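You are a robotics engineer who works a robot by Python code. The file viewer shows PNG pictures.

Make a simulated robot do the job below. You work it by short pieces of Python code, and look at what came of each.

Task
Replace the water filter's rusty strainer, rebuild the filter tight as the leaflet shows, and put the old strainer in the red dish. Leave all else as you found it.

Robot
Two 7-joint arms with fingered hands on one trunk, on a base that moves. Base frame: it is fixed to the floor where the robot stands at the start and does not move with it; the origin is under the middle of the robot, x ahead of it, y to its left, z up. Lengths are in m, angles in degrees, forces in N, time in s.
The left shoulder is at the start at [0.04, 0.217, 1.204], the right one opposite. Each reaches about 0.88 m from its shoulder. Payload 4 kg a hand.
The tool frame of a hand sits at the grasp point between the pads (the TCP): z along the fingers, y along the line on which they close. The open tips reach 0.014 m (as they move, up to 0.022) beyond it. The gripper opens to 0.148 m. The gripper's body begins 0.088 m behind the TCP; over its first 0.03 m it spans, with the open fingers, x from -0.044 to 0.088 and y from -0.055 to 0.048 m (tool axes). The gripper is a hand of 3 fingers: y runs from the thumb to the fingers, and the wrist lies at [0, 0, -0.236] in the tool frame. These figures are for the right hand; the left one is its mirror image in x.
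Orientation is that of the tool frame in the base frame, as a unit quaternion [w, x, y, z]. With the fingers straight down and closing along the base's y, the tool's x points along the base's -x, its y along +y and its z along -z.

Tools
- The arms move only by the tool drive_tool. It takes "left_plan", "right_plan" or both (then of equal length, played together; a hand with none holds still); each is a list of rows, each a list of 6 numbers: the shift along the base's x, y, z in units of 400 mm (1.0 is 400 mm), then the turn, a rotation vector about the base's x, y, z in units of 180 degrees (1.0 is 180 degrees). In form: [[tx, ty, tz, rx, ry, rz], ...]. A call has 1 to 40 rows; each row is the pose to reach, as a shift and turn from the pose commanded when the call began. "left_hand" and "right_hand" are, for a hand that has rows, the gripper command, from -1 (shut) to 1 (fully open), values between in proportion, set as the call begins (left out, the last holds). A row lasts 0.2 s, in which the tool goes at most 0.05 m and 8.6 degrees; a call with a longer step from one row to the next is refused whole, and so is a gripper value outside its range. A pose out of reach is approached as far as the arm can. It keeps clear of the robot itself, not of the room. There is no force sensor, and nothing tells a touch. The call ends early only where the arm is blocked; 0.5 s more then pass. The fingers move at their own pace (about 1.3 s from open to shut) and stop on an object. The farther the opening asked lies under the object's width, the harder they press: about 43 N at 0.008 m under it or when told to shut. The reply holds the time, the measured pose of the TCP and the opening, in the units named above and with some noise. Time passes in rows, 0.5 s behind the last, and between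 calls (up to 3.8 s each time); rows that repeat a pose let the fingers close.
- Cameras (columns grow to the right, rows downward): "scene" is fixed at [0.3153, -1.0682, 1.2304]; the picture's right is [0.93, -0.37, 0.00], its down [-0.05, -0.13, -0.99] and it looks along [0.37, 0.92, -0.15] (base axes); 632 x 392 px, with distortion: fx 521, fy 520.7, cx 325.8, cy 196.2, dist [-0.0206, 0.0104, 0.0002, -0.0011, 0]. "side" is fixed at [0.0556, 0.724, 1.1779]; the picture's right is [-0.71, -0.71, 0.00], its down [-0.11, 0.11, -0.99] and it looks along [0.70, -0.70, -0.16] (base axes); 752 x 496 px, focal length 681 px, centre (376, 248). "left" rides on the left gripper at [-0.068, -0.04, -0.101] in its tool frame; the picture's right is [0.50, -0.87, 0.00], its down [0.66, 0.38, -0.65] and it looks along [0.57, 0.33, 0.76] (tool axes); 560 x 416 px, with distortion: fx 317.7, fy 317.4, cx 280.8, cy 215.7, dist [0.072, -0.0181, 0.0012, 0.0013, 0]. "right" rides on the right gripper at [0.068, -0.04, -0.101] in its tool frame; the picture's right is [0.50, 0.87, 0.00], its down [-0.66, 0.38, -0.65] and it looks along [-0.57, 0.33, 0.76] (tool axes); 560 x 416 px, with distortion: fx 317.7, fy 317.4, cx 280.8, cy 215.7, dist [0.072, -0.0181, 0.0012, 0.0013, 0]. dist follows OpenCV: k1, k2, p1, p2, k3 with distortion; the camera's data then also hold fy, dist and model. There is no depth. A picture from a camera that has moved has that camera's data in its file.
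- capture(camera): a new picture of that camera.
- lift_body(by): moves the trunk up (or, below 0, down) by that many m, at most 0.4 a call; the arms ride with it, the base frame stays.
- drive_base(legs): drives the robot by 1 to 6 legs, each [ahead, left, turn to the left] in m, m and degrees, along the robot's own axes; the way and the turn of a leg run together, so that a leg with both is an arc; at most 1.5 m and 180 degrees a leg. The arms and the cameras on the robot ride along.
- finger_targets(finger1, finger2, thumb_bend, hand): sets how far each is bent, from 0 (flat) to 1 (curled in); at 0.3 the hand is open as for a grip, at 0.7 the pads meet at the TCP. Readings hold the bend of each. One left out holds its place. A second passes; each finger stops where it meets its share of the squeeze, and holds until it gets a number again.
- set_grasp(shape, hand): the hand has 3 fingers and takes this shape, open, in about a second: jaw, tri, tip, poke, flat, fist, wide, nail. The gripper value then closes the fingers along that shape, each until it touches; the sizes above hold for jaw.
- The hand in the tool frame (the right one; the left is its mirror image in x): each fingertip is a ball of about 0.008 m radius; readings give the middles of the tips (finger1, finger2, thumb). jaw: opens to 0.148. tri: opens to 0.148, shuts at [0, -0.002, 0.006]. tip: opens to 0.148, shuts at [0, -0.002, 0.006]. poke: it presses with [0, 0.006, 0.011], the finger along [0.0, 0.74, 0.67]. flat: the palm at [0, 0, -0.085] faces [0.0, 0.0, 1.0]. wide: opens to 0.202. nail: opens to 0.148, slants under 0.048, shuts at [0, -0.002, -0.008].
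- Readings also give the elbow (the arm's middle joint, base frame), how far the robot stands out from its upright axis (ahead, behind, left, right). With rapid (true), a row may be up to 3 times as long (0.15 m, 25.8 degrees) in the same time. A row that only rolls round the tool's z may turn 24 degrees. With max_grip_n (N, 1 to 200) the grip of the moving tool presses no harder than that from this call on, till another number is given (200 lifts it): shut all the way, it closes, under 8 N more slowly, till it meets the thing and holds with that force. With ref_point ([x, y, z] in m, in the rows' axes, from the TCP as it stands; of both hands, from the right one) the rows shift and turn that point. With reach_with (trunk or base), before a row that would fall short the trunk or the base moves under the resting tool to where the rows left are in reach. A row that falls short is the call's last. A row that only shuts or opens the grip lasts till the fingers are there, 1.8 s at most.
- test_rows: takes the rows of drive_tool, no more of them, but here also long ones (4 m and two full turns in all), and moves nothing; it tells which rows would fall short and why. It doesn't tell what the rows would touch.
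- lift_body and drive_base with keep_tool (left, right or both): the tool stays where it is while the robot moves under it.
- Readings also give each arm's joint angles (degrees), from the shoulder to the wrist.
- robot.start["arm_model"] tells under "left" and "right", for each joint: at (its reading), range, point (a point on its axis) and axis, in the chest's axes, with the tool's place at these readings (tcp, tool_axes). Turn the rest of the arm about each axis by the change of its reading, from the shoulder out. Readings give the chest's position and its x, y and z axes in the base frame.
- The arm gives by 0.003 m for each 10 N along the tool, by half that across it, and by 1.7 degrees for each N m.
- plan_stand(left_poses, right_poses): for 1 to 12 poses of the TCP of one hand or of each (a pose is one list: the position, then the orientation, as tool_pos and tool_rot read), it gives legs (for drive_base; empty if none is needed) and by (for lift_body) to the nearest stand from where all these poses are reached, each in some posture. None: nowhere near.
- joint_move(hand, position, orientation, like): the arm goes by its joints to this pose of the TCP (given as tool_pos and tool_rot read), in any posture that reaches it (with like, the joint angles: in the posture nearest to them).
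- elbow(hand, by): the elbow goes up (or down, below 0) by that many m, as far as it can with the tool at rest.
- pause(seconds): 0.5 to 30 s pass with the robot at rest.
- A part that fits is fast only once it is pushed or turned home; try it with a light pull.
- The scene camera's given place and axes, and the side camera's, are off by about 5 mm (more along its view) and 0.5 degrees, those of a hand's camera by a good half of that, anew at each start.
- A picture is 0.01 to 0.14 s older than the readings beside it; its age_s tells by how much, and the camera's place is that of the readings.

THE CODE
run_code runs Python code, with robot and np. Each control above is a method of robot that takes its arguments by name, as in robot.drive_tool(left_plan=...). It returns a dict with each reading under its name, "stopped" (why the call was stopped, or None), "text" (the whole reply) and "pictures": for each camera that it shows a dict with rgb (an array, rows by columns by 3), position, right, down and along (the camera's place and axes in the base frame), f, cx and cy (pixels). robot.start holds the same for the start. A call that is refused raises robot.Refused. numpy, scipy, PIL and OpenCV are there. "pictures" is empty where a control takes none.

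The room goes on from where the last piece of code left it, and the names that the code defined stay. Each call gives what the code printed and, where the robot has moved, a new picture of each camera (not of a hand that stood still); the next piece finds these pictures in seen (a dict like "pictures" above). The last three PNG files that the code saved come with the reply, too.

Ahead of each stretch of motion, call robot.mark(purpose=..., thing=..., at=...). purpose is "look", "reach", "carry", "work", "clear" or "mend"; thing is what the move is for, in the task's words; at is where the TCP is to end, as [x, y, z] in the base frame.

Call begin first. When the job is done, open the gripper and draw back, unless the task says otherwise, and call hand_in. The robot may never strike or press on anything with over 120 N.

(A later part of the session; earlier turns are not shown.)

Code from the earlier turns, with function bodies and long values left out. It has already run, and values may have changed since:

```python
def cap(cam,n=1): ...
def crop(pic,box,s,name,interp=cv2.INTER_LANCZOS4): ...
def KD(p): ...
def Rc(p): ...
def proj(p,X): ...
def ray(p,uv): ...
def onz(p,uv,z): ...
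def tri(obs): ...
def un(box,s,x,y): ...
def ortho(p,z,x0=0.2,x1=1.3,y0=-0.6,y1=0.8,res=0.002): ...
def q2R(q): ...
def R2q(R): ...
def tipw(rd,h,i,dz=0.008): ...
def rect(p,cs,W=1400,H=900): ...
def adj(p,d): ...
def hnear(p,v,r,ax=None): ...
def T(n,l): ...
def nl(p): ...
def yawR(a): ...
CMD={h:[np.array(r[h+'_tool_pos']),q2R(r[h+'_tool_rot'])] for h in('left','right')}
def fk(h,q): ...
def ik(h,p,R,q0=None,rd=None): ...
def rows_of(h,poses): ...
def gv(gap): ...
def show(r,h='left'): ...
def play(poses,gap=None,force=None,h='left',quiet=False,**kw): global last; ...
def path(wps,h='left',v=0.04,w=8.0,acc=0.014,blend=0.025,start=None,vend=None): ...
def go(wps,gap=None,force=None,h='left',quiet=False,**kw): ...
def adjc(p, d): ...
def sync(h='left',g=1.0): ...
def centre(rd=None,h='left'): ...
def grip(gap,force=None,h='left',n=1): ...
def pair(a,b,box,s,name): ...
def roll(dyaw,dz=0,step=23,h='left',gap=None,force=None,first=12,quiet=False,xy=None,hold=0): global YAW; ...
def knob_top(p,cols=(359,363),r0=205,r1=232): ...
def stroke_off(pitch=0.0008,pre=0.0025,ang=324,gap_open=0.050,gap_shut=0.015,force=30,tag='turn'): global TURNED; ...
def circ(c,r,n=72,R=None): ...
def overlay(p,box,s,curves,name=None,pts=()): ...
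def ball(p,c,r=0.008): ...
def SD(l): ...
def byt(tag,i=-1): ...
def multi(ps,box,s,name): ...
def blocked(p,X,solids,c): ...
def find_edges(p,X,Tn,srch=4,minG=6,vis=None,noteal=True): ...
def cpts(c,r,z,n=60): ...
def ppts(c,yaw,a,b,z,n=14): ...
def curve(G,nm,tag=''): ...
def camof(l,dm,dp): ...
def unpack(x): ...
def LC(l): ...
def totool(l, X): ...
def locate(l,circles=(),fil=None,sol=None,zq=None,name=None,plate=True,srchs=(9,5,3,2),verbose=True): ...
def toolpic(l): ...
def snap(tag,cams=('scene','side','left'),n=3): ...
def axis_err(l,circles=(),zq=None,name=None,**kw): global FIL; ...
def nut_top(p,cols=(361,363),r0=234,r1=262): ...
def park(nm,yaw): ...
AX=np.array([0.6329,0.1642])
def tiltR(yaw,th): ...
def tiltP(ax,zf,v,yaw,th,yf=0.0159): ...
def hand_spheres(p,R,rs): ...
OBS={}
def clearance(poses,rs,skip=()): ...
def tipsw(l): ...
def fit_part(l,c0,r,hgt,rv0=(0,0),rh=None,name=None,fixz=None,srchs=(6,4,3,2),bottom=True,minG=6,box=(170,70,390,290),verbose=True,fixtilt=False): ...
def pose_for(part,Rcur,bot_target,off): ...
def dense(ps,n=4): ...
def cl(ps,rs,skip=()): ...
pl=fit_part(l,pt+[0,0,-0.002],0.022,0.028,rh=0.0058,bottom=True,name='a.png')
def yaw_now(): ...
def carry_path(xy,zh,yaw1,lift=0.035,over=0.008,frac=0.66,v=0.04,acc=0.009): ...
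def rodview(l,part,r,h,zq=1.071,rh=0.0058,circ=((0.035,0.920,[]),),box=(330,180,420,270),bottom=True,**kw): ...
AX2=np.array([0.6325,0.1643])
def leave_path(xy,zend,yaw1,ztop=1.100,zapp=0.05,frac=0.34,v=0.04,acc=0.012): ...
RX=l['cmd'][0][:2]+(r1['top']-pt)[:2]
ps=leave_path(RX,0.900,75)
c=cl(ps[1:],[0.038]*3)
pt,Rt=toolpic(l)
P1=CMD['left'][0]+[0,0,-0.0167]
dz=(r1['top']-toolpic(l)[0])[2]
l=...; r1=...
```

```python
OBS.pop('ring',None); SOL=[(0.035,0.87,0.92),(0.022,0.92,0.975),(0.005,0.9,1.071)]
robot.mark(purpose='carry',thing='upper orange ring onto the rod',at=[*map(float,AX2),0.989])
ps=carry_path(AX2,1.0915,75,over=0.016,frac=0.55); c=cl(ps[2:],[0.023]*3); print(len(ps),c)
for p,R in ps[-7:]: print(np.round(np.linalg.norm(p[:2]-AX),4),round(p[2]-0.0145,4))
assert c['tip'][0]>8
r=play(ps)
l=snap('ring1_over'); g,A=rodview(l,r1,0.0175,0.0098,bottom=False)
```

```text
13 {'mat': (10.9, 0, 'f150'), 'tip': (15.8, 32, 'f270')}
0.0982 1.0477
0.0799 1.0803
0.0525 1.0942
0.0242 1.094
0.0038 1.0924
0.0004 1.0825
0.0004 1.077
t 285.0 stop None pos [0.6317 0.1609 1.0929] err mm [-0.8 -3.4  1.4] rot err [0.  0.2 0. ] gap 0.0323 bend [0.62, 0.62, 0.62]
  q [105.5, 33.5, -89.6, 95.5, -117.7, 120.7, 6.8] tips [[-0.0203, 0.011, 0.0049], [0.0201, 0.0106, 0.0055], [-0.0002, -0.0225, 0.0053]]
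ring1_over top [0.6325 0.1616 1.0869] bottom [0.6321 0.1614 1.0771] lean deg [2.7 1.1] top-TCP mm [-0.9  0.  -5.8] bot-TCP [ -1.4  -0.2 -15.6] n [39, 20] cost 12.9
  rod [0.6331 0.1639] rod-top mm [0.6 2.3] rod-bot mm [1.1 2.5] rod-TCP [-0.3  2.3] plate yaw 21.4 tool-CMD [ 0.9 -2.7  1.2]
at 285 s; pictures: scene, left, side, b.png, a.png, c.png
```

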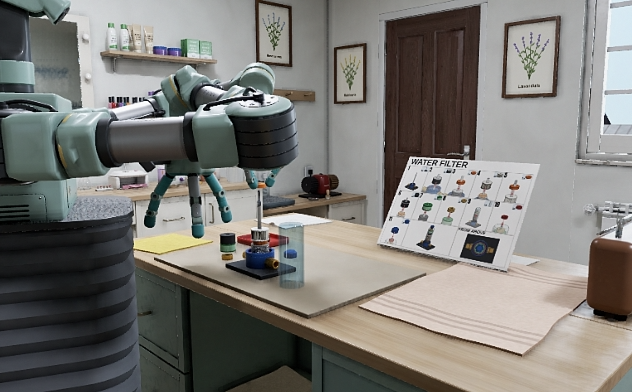

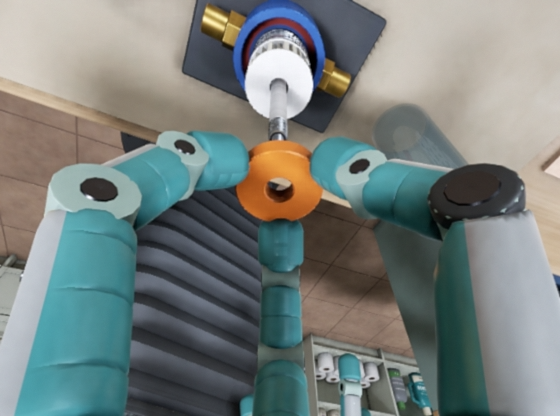

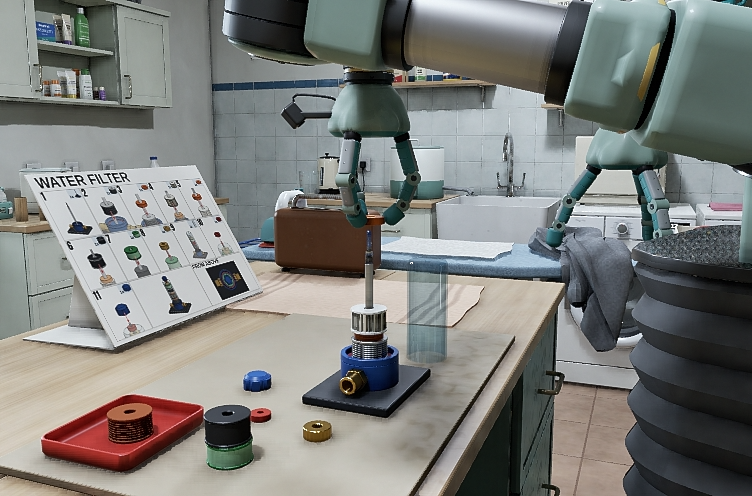

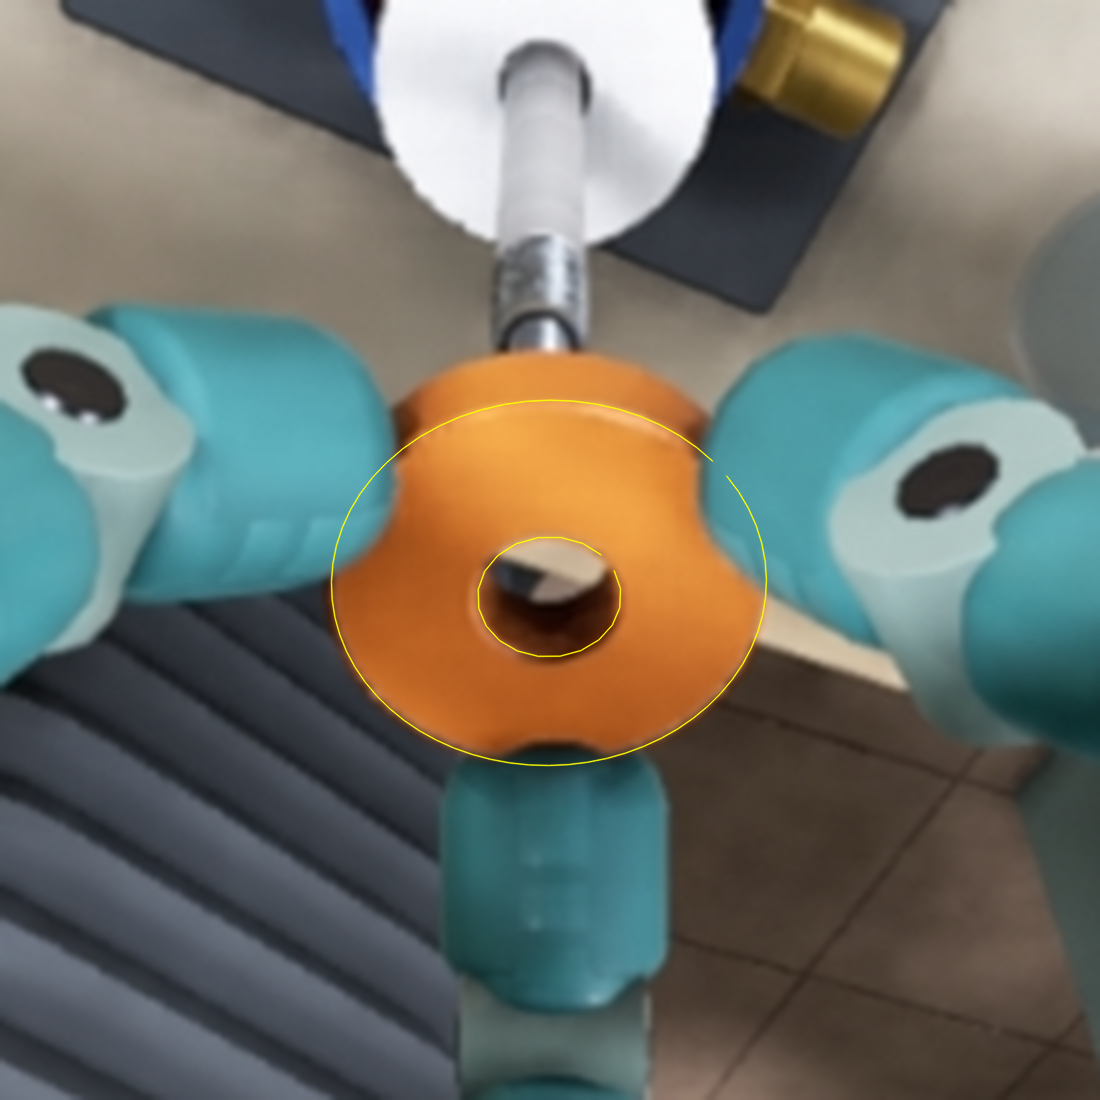

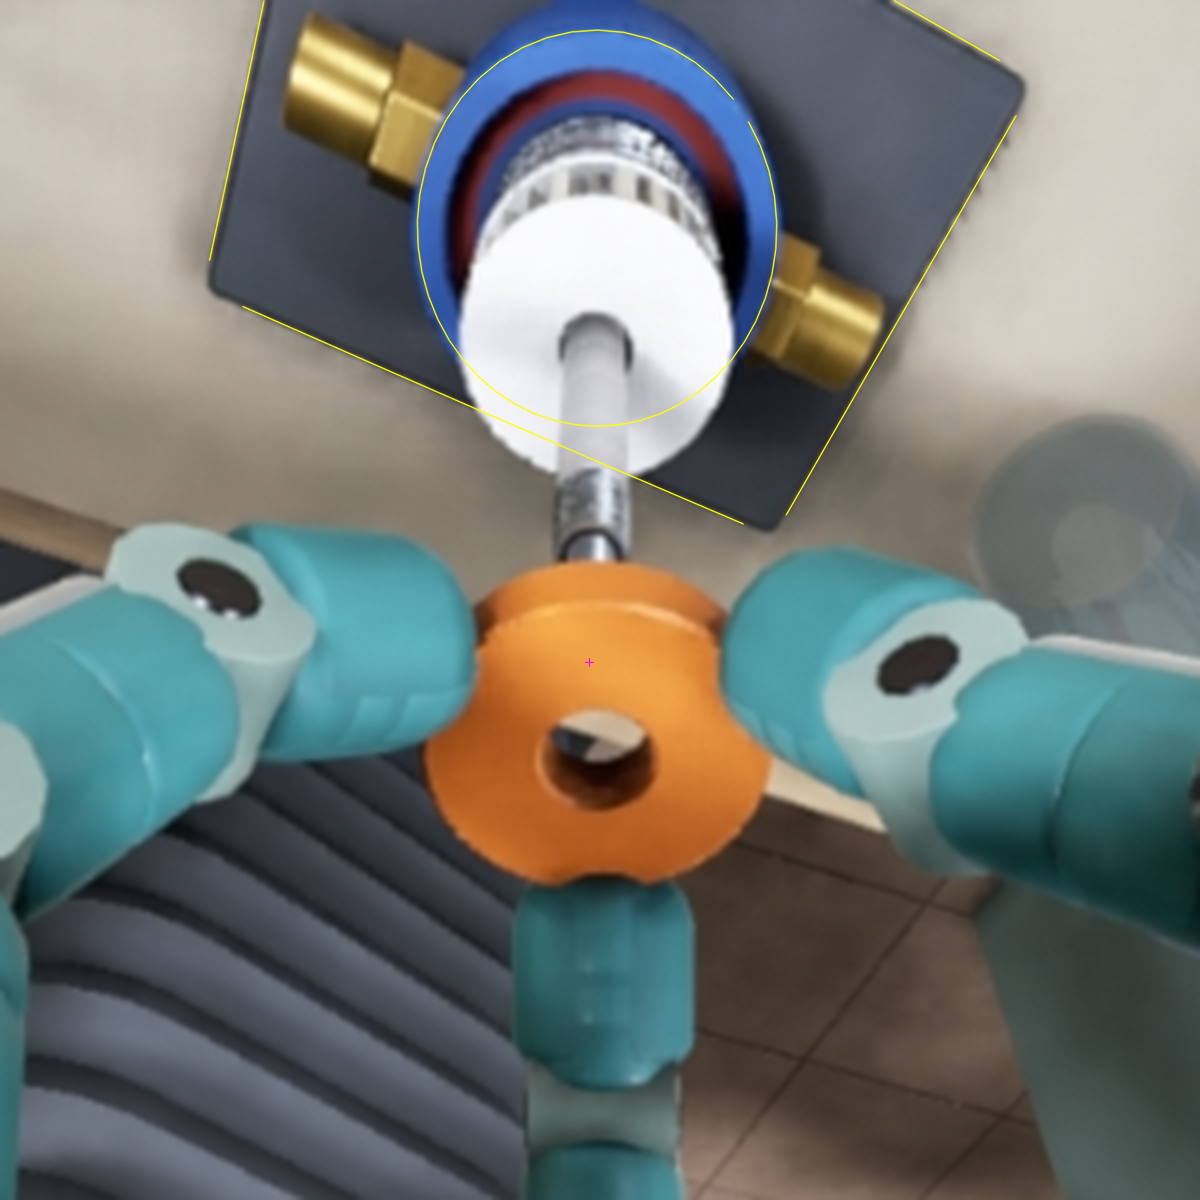

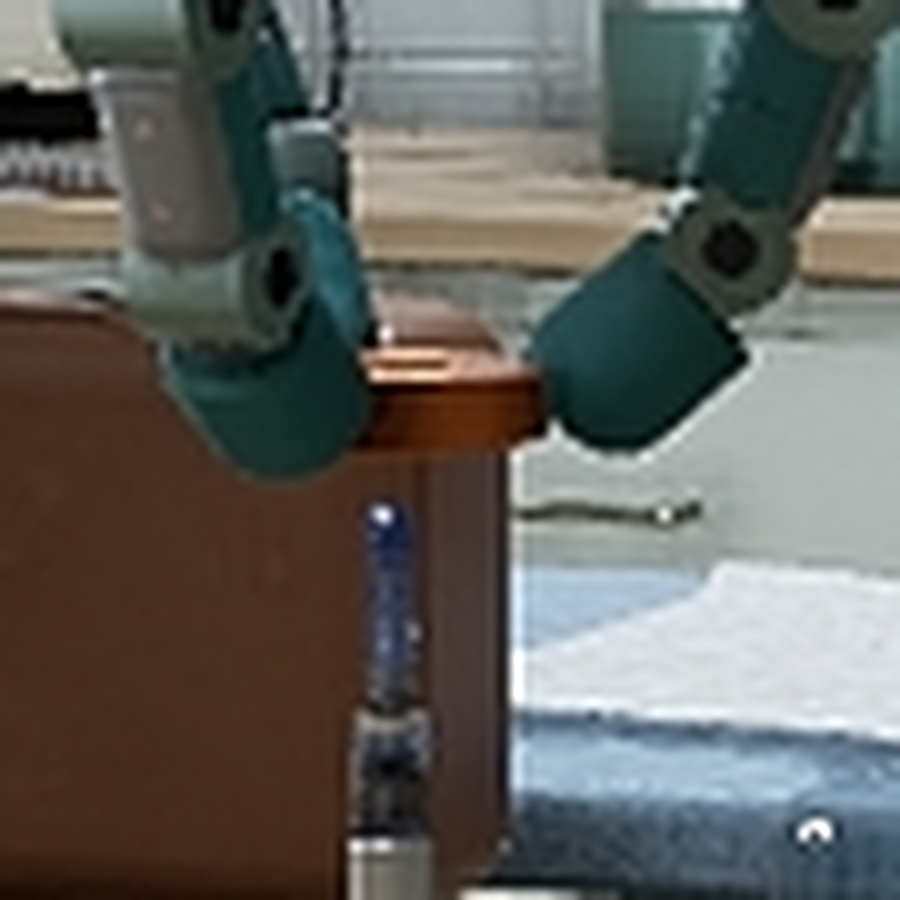

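```python
P1=CMD['left'][0]+[0.0,0.0011,0]
r=go([(P1+[0,0,-0.003],yawR(75)),(np.r_[P1[:2],1.0615],yawR(75))],v=0.010,acc=0.005,vend=0.005,blend=0.002)
l=snap('ring1_tip'); g,A=rodview(l,r1,0.0175,0.0098,zq=1.05,rh=None,bottom=False,box=(330,200,420,290),fixtilt=True)
```

```text
t 286.4 stop None pos [0.6334 0.1638 1.0619] err mm [ 0.9 -1.6  0.4] rot err [0.  0.2 0.1] gap 0.0324 bend [0.62, 0.62, 0.62]
  q [102.1, 34.4, -89.8, 97.4, -119.0, 117.9, 9.1] tips [[-0.0203, 0.011, 0.0049], [0.0194, 0.0119, 0.0048], [-0.0002, -0.0225, 0.0053]]
ring1_tip top [0.6338 0.1638 1.058 ] bottom [0.6338 0.1637 1.0482] lean deg [0. 0.] top-TCP mm [-0.3  1.2 -4.2] bot-TCP [ -0.3   1.2 -14. ] n [39] cost 7.2
  rod [0.6335 0.1624] rod-top mm [-0.3 -1.4] rod-bot mm [-0.3 -1.4] rod-TCP [-0.6 -0.2] plate yaw 21.6 tool-CMD [ 1.6 -2.9  0.6]
at 286 s; pictures: scene, left, side, b.png, a.png, c.png
```

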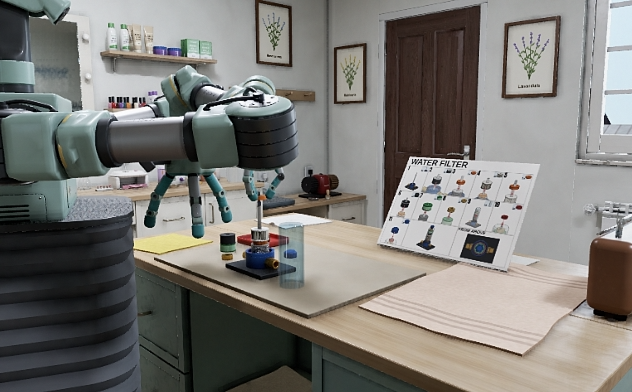

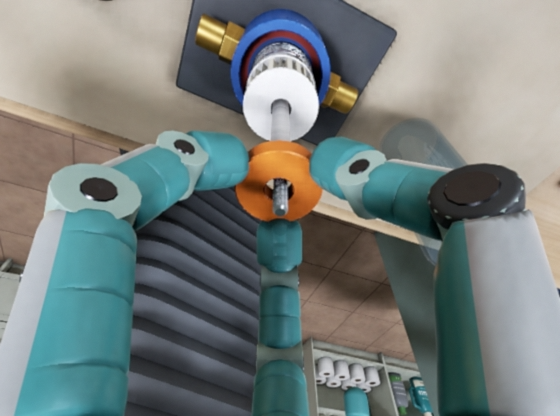

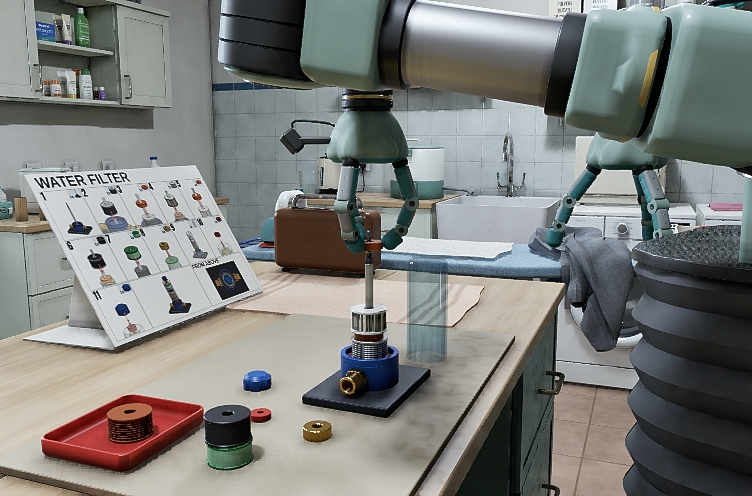

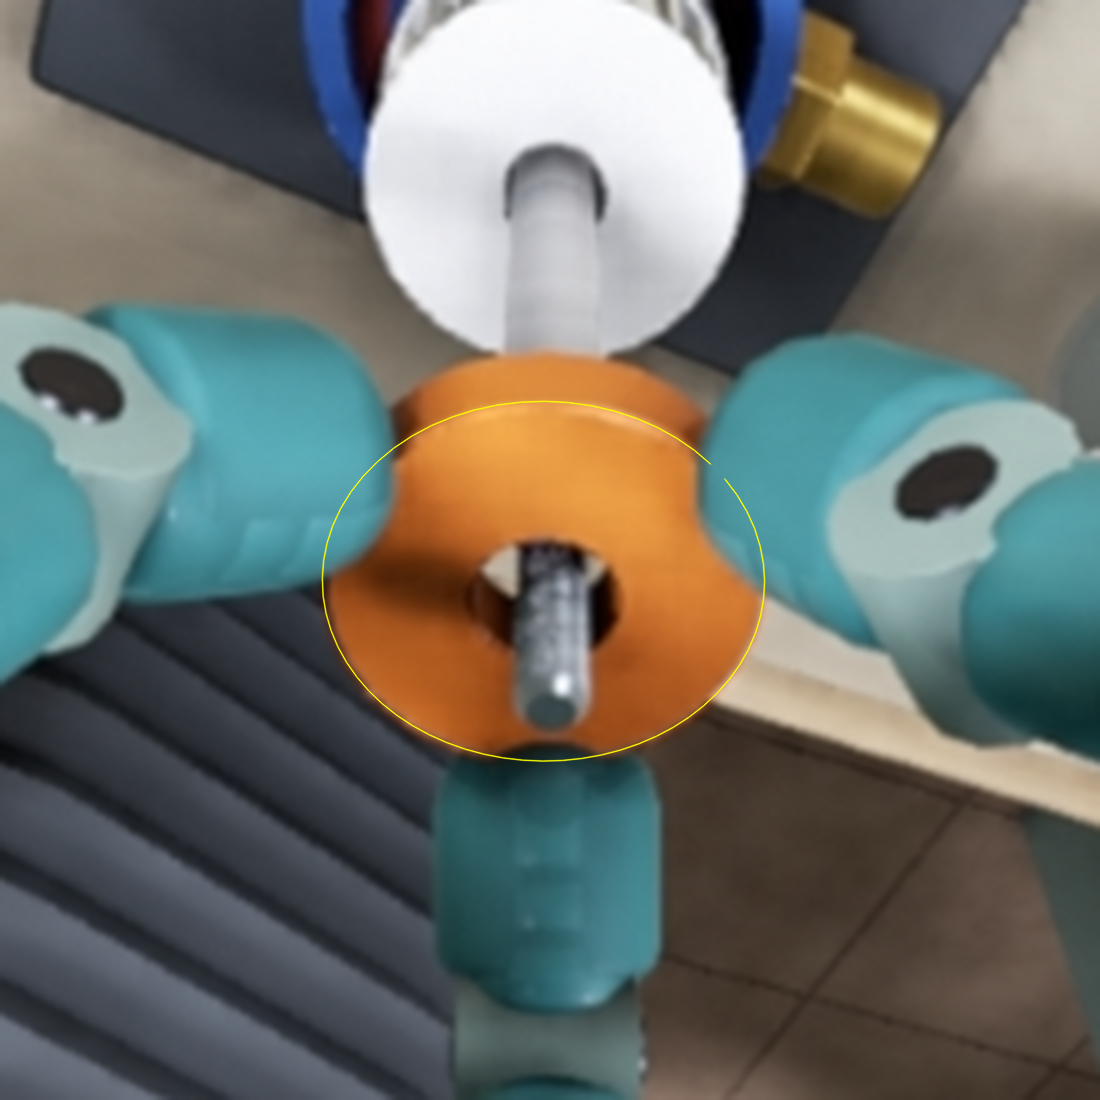

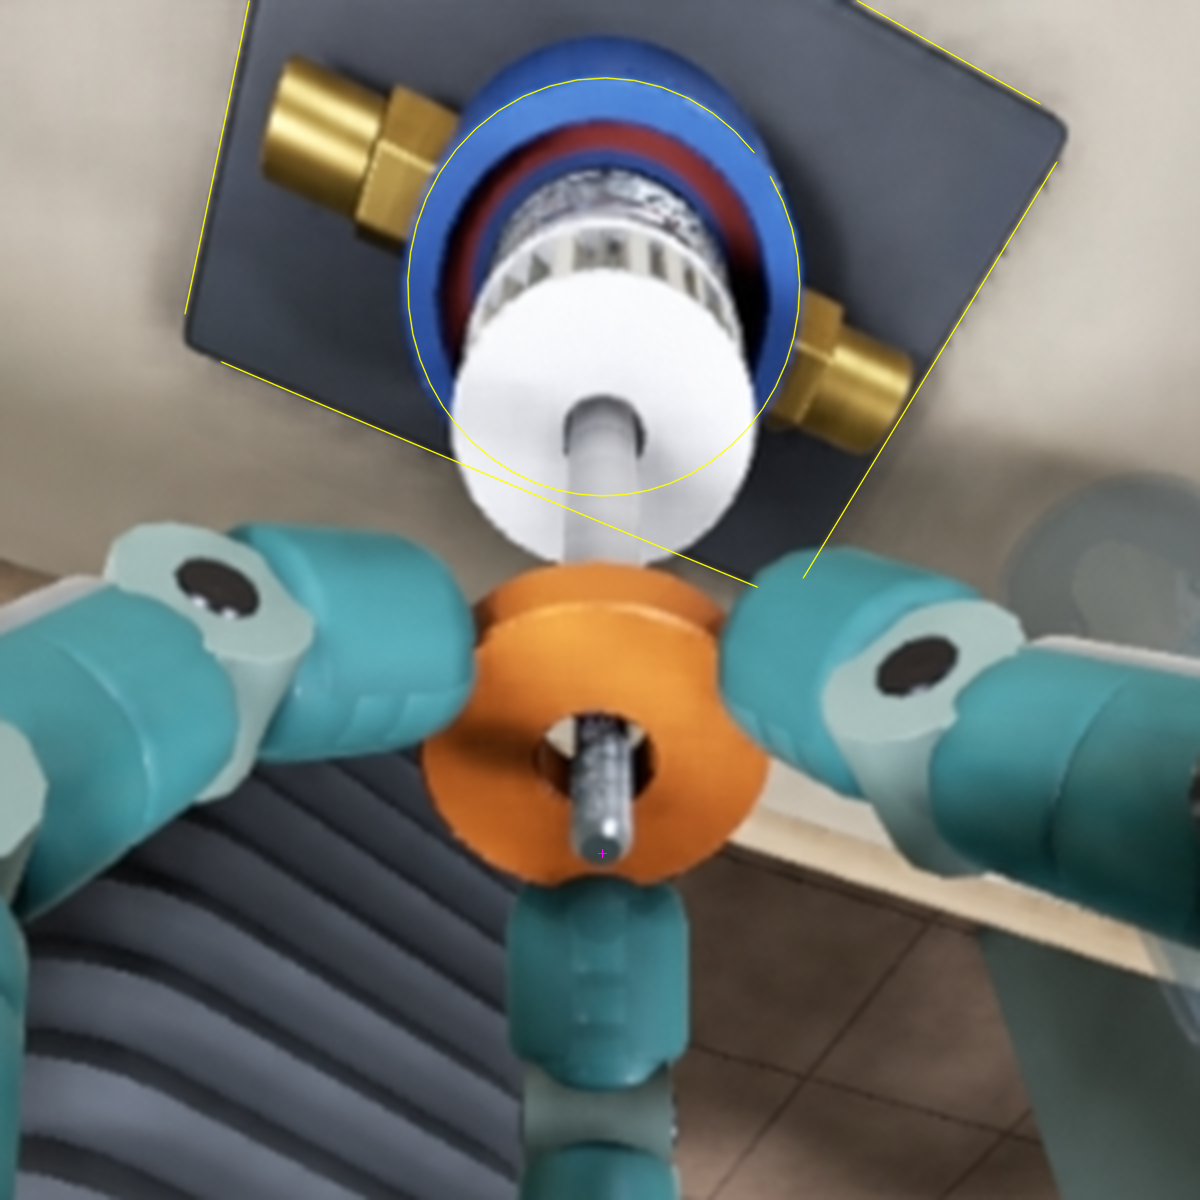

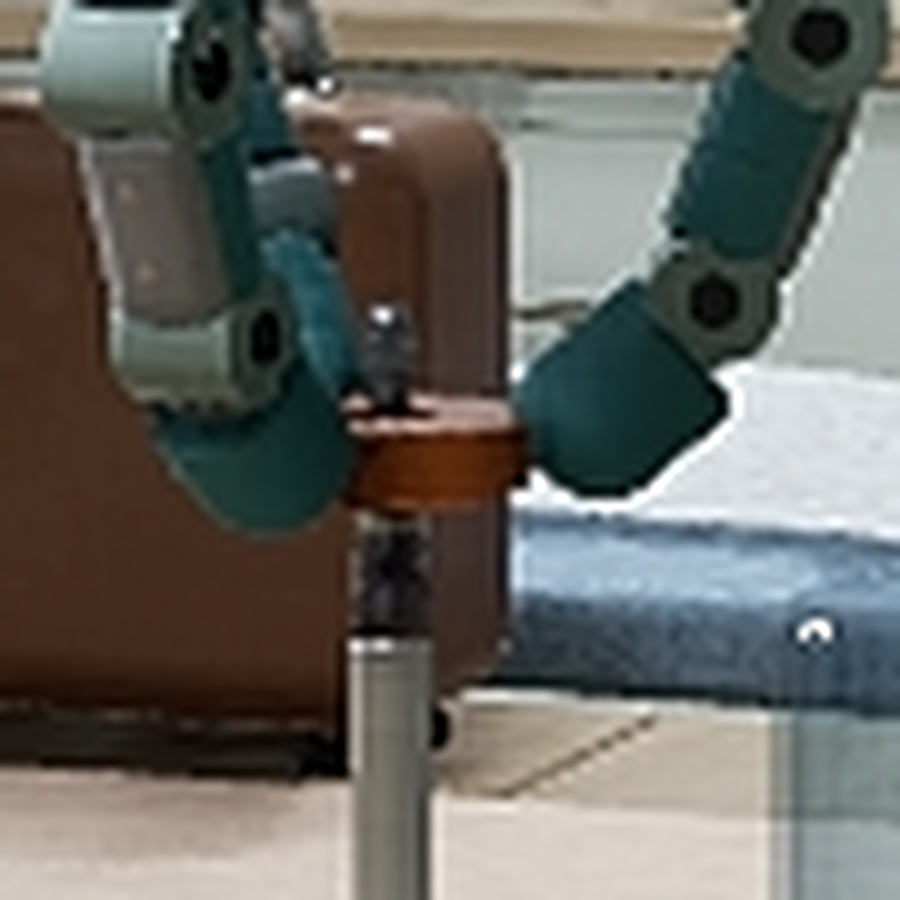

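```python
P1=CMD['left'][0]+[-0.0002,-0.0010,0]
r=play([(P1+[0,0,-dz],yawR(75)) for dz in (0.0008,0.003,0.007,0.013)],quiet=True)
l=snap('ring1_thick'); pt,Rt=toolpic(l); g2=fit_part(l,pt+Rt.apply(g['top_t']),0.0175,0.0098,bottom=False,name='b.png')
moved=np.linalg.norm(g2['top_t']-g['top_t']); print(moved)
if moved<0.0018:
    r=go([(np.r_[0.6323,0.1646,0.9903],yawR(75))],v=0.015,acc=0.008,vend=0.005)
    l=snap('ring1_low2')
    robot.mark(purpose='clear',thing='upper orange ring',at=[float(a) for a in CMD['left'][0]])
    r=grip(0.062,force=13)
    l=snap('ring1_seated')
    multi([byt('at_ring1')['side'],byt('ring1_low2')['side'],l['side']],(330,265,410,365),6,'c.png')
```

```text
ring1_thick top [0.6332 0.163  1.0446] bottom [0.633  0.1628 1.0348] lean deg [1.1 1.1] top-TCP mm [-1.3  0.5 -5.5] bot-TCP [ -1.5   0.3 -15.3] n [42] cost 5.4
0.001777892248465913
t 289.2 stop None pos [0.6332 0.163  0.9911] err mm [ 0.9 -1.6  0.8] rot err [0.  0.2 0. ] gap 0.0319 bend [0.62, 0.62, 0.62]
  q [93.9, 35.2, -90.7, 100.0, -122.8, 111.0, 14.0] tips [[-0.0199, 0.0117, 0.0056], [0.0201, 0.0117, 0.0065], [-0.0005, -0.0207, 0.005]]
t 290.3 stop None pos [0.6312 0.1634 0.9913] err mm [-1.1 -1.2  1. ] rot err [0.  0.2 0.1] gap 0.0607 bend [0.54, 0.54, 0.53]
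  q [93.9, 35.2, -90.7, 100.0, -122.8, 111.1, 14.0] tips [[-0.0322, 0.0189, 0.0063], [0.0327, 0.0193, 0.006], [-0.0001, -0.0379, 0.0065]]
at 290 s; pictures: scene, left, side, b.png, c.png
```

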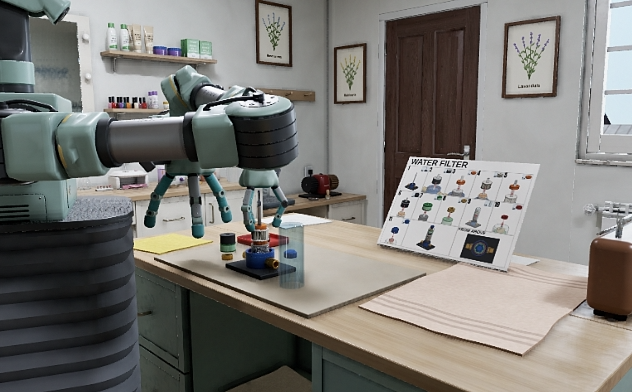

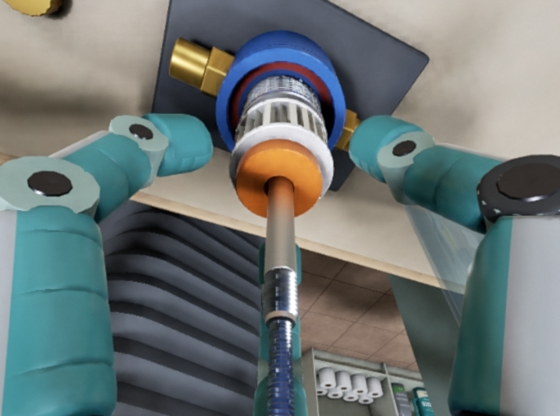

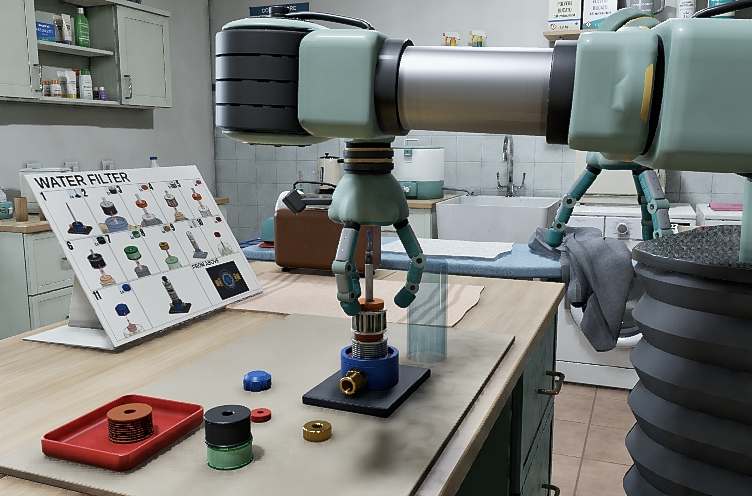

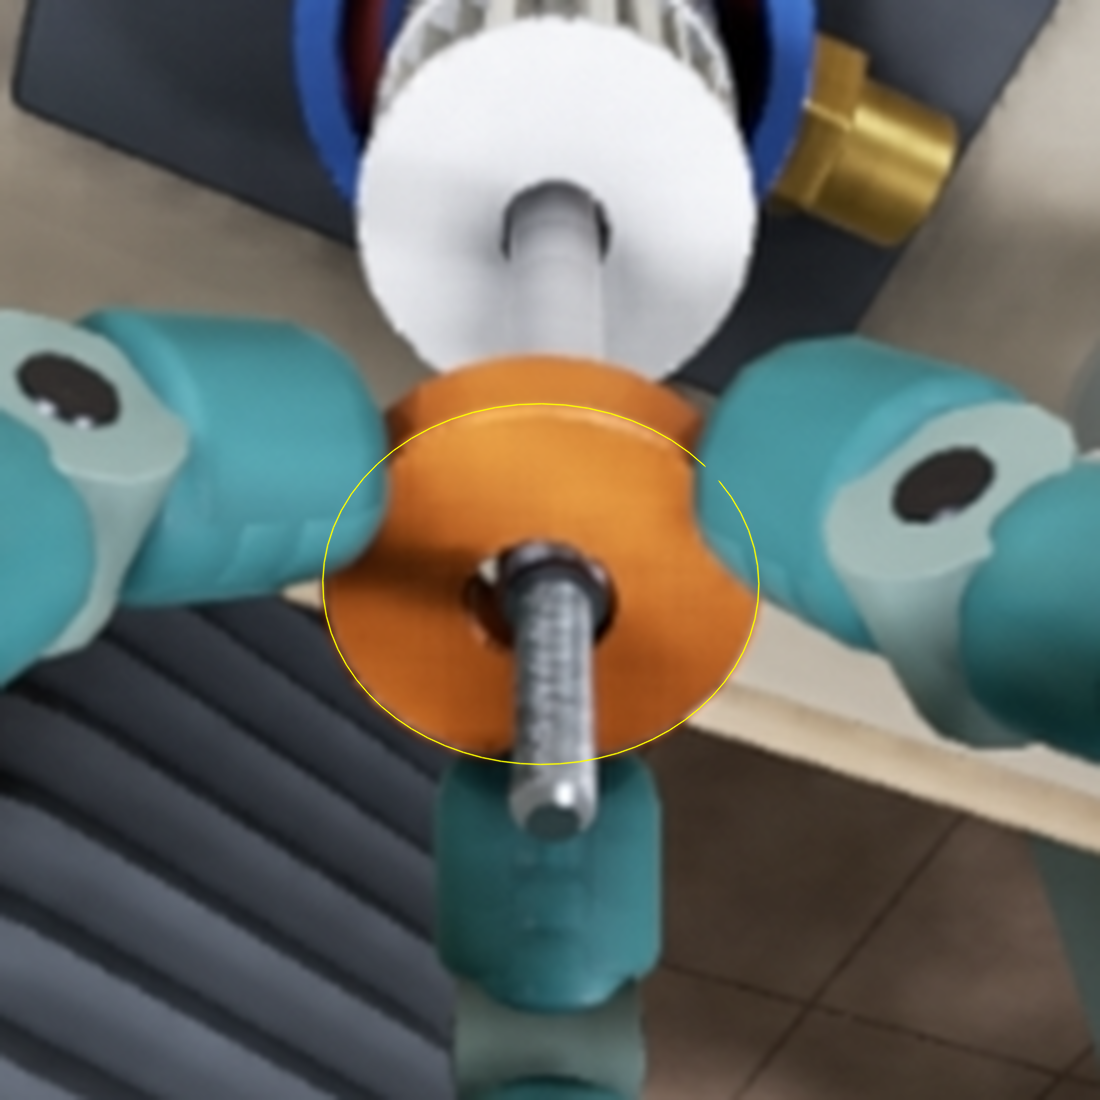

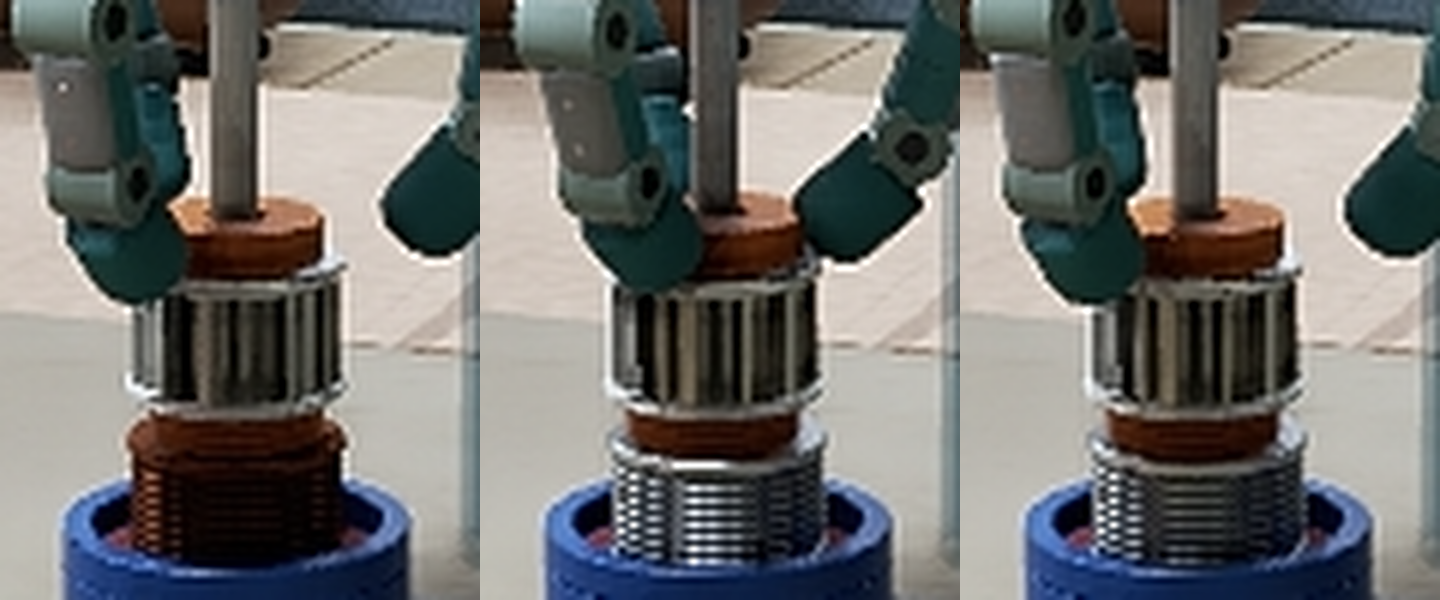

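```python
OBS['stack']=(AX,0.0225,0.985)
BX=np.array([0.5975,0.3906])-np.array([0.0012,-0.0015])
ps=leave_path(BX,0.932,75,frac=0.25); c=cl(ps[1:],[0.040]*3); print(len(ps),c)
assert c.get('tip',(99,))[0]>8
robot.mark(purpose='reach',thing='black disc',at=[*map(float,BX),0.916])
r=play(ps,gap=0.066)
l=snap('over_black'); pt,Rt=toolpic(l); print(pt-CMD['left'][0])
bk=fit_part(l,[0.5975,0.3906,0.9172],0.022,0.0245,rh=0.0058,bottom=False,fixtilt=True,name='a.png',srchs=(9,5,3,2),minG=4)
```

```text
15 {'rod': (25.8, 0, 'f270'), 'tip': (13.2, 0, 'palm'), 'tower': (8.9, 41, 'f270'), 'stack': (10.2, 0, 'f270')}
t 294.1 stop None pos [0.5938 0.3906 0.932 ] err mm [-2.5 -1.5  0. ] rot err [-0.   0.3  0. ] gap 0.0648 bend [0.52, 0.53, 0.53]
  q [91.5, 64.4, -97.6, 101.6, -122.0, 100.9, -8.8] tips [[-0.0353, 0.0208, 0.0057], [0.0345, 0.0206, 0.0064], [0.0002, -0.0413, 0.0047]]
[-0.0006 -0.0025  0.0007]
over_black top [0.5965 0.3904 0.9173] bottom [0.5965 0.3904 0.8928] lean deg [ 0. -0.] top-TCP mm [  0.8   0.8 -15.4] bot-TCP [  0.8   0.8 -39.9] n [63, 20] cost 10.2
at 294 s; pictures: scene, left, side, a.png
```

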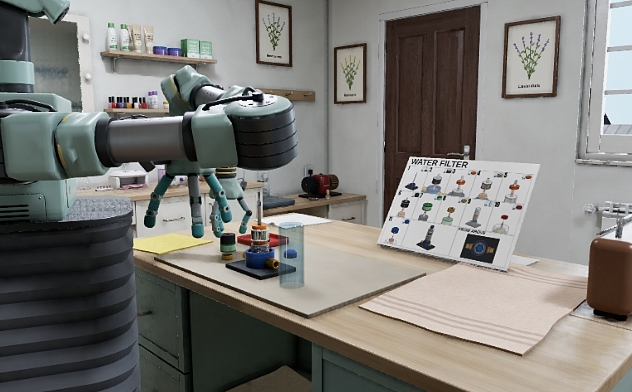

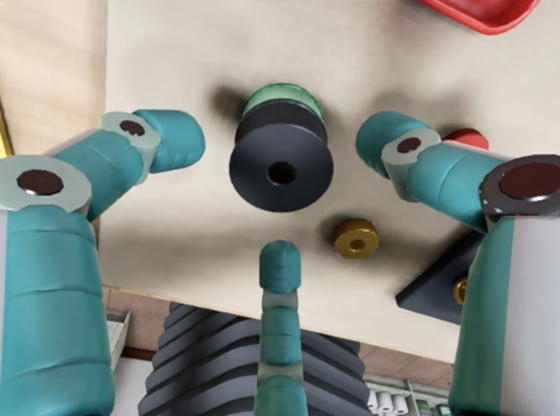

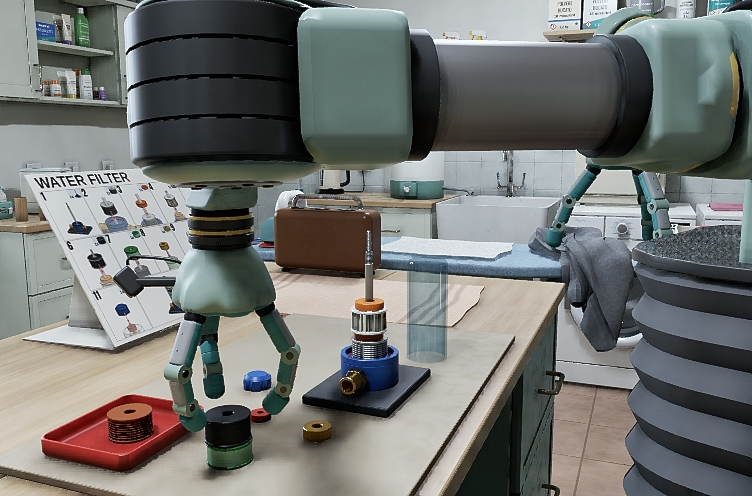

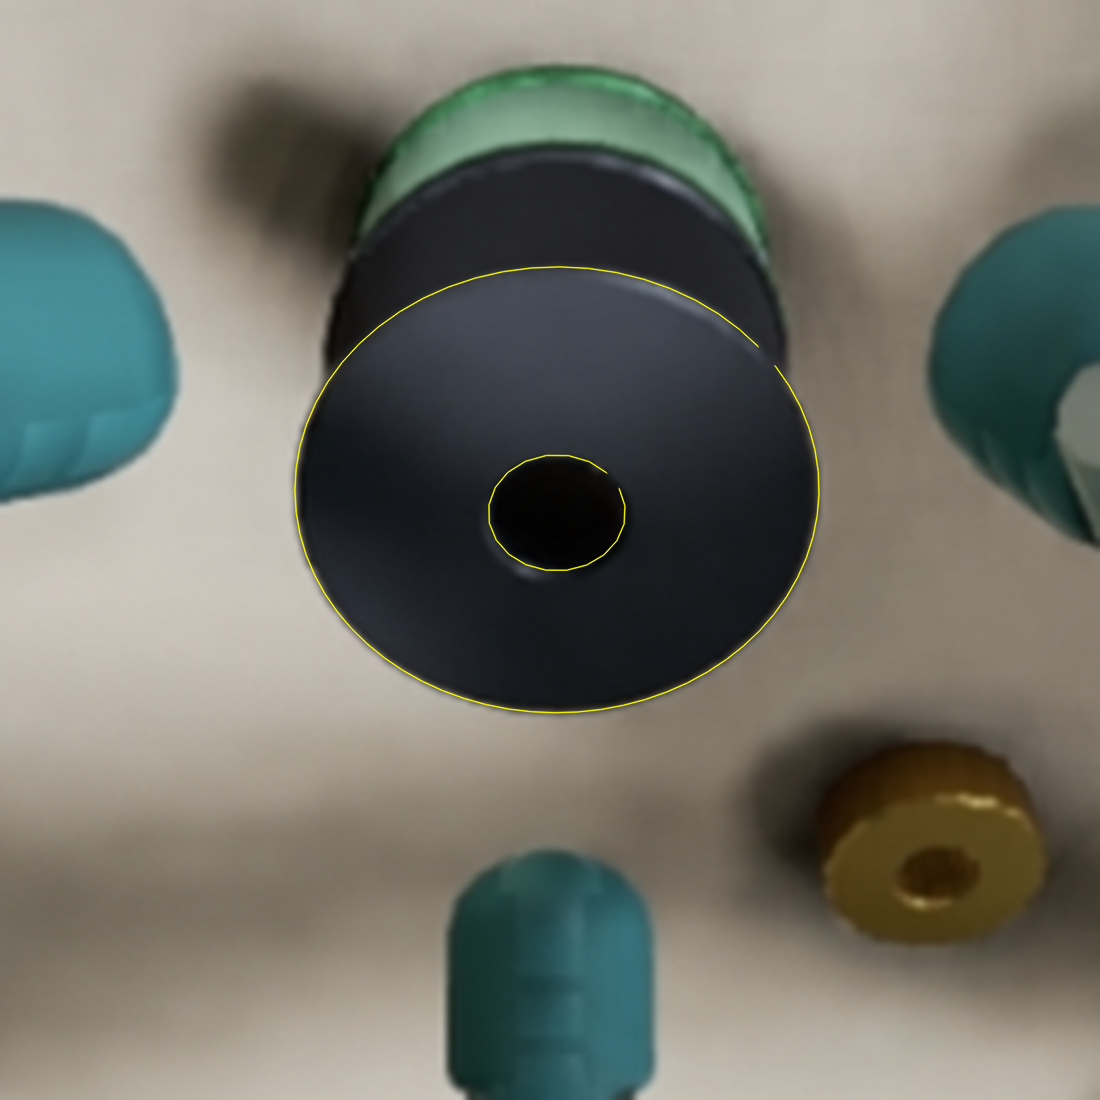

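```python
P1=CMD['left'][0]+[0.0,0.0,-0.0175]
go([(P1,yawR(75))],v=0.009,acc=0.007,quiet=True)
r=grip(0.030,force=13)
l=snap('grip_black2'); pt,Rt=toolpic(l); centre()
bk=fit_part(l,pt+[0,0,0.002],0.022,0.0245,rh=0.0058,bottom=True,name='b.png',minG=4)
assert np.linalg.norm(bk['top_t'][:2])<0.003 and 0.038<r['left_finger_gap']<0.044
SOL=[(0.035,0.87,0.92),(0.022,0.92,0.975),(0.0175,0.975,0.985),(0.005,0.9,1.071)]
robot.mark(purpose='carry',thing='black disc onto the rod',at=[*map(float,AX2),1.008])
zh=1.0775+bk['bot_t'][2]-0.001
ps=carry_path(AX2+[0,0.0006],zh,75,over=0.016,frac=0.62); c=cl(ps[2:],[0.028]*3,skip=('tower',)); print(zh,len(ps),c)
r=play(ps)
l=snap('black_over'); g,A=rodview(l,bk,0.022,0.0245,minG=4)
```

```text
t 296.4 stop None pos [0.597  0.3909 0.9158] err mm [ 0.7 -1.2  1.3] rot err [-0.   0.3  0.1] gap 0.0382 bend [0.59, 0.6, 0.6]
  q [89.2, 64.0, -97.5, 100.8, -122.2, 98.5, -7.9] tips [[-0.0241, 0.0141, 0.0065], [0.0239, 0.0133, 0.0064], [-0.0002, -0.0255, 0.0063]]
  centre tool mm [-0.3  1.4  6.4] R mm 18.9 world [0.5956 0.3916 0.9094]
grip_black2 top [0.596  0.391  0.9179] bottom [0.5961 0.3911 0.8934] lean deg [-0.1 -0.4] top-TCP mm [-1.4  0.5  2.1] bot-TCP [ -1.3   0.7 -22.4] n [46, 15, 20] cost 14.5
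1.098915400351671 14 {'tip': (24.2, 35, 'f270')}
t 300.3 stop None pos [0.6332 0.1614 1.0997] err mm [ 0.7 -3.5  0.8] rot err [0.  0.2 0. ] gap 0.0383 bend [0.6, 0.6, 0.6]
  q [106.6, 33.4, -90.0, 94.8, -117.0, 121.2, 6.1] tips [[-0.0241, 0.0141, 0.0065], [0.0239, 0.0133, 0.0064], [-0.0002, -0.0255, 0.0063]]
black_over top [0.6325 0.162  1.1026] bottom [0.6324 0.1622 1.0781] lean deg [ 0.1 -0.3] top-TCP mm [-1.4  0.4  2. ] bot-TCP [ -1.4   0.6 -22.5] n [45, 17, 20] cost 17.3
  rod [0.6335 0.1628] rod-top mm [1.  0.8] rod-bot mm [1.1 0.7] rod-TCP [-0.4  1.2] plate yaw 21.5 tool-CMD [ 1.4 -3.3  1.6]
at 300 s; pictures: scene, left, side, b.png, a.png, c.png
```

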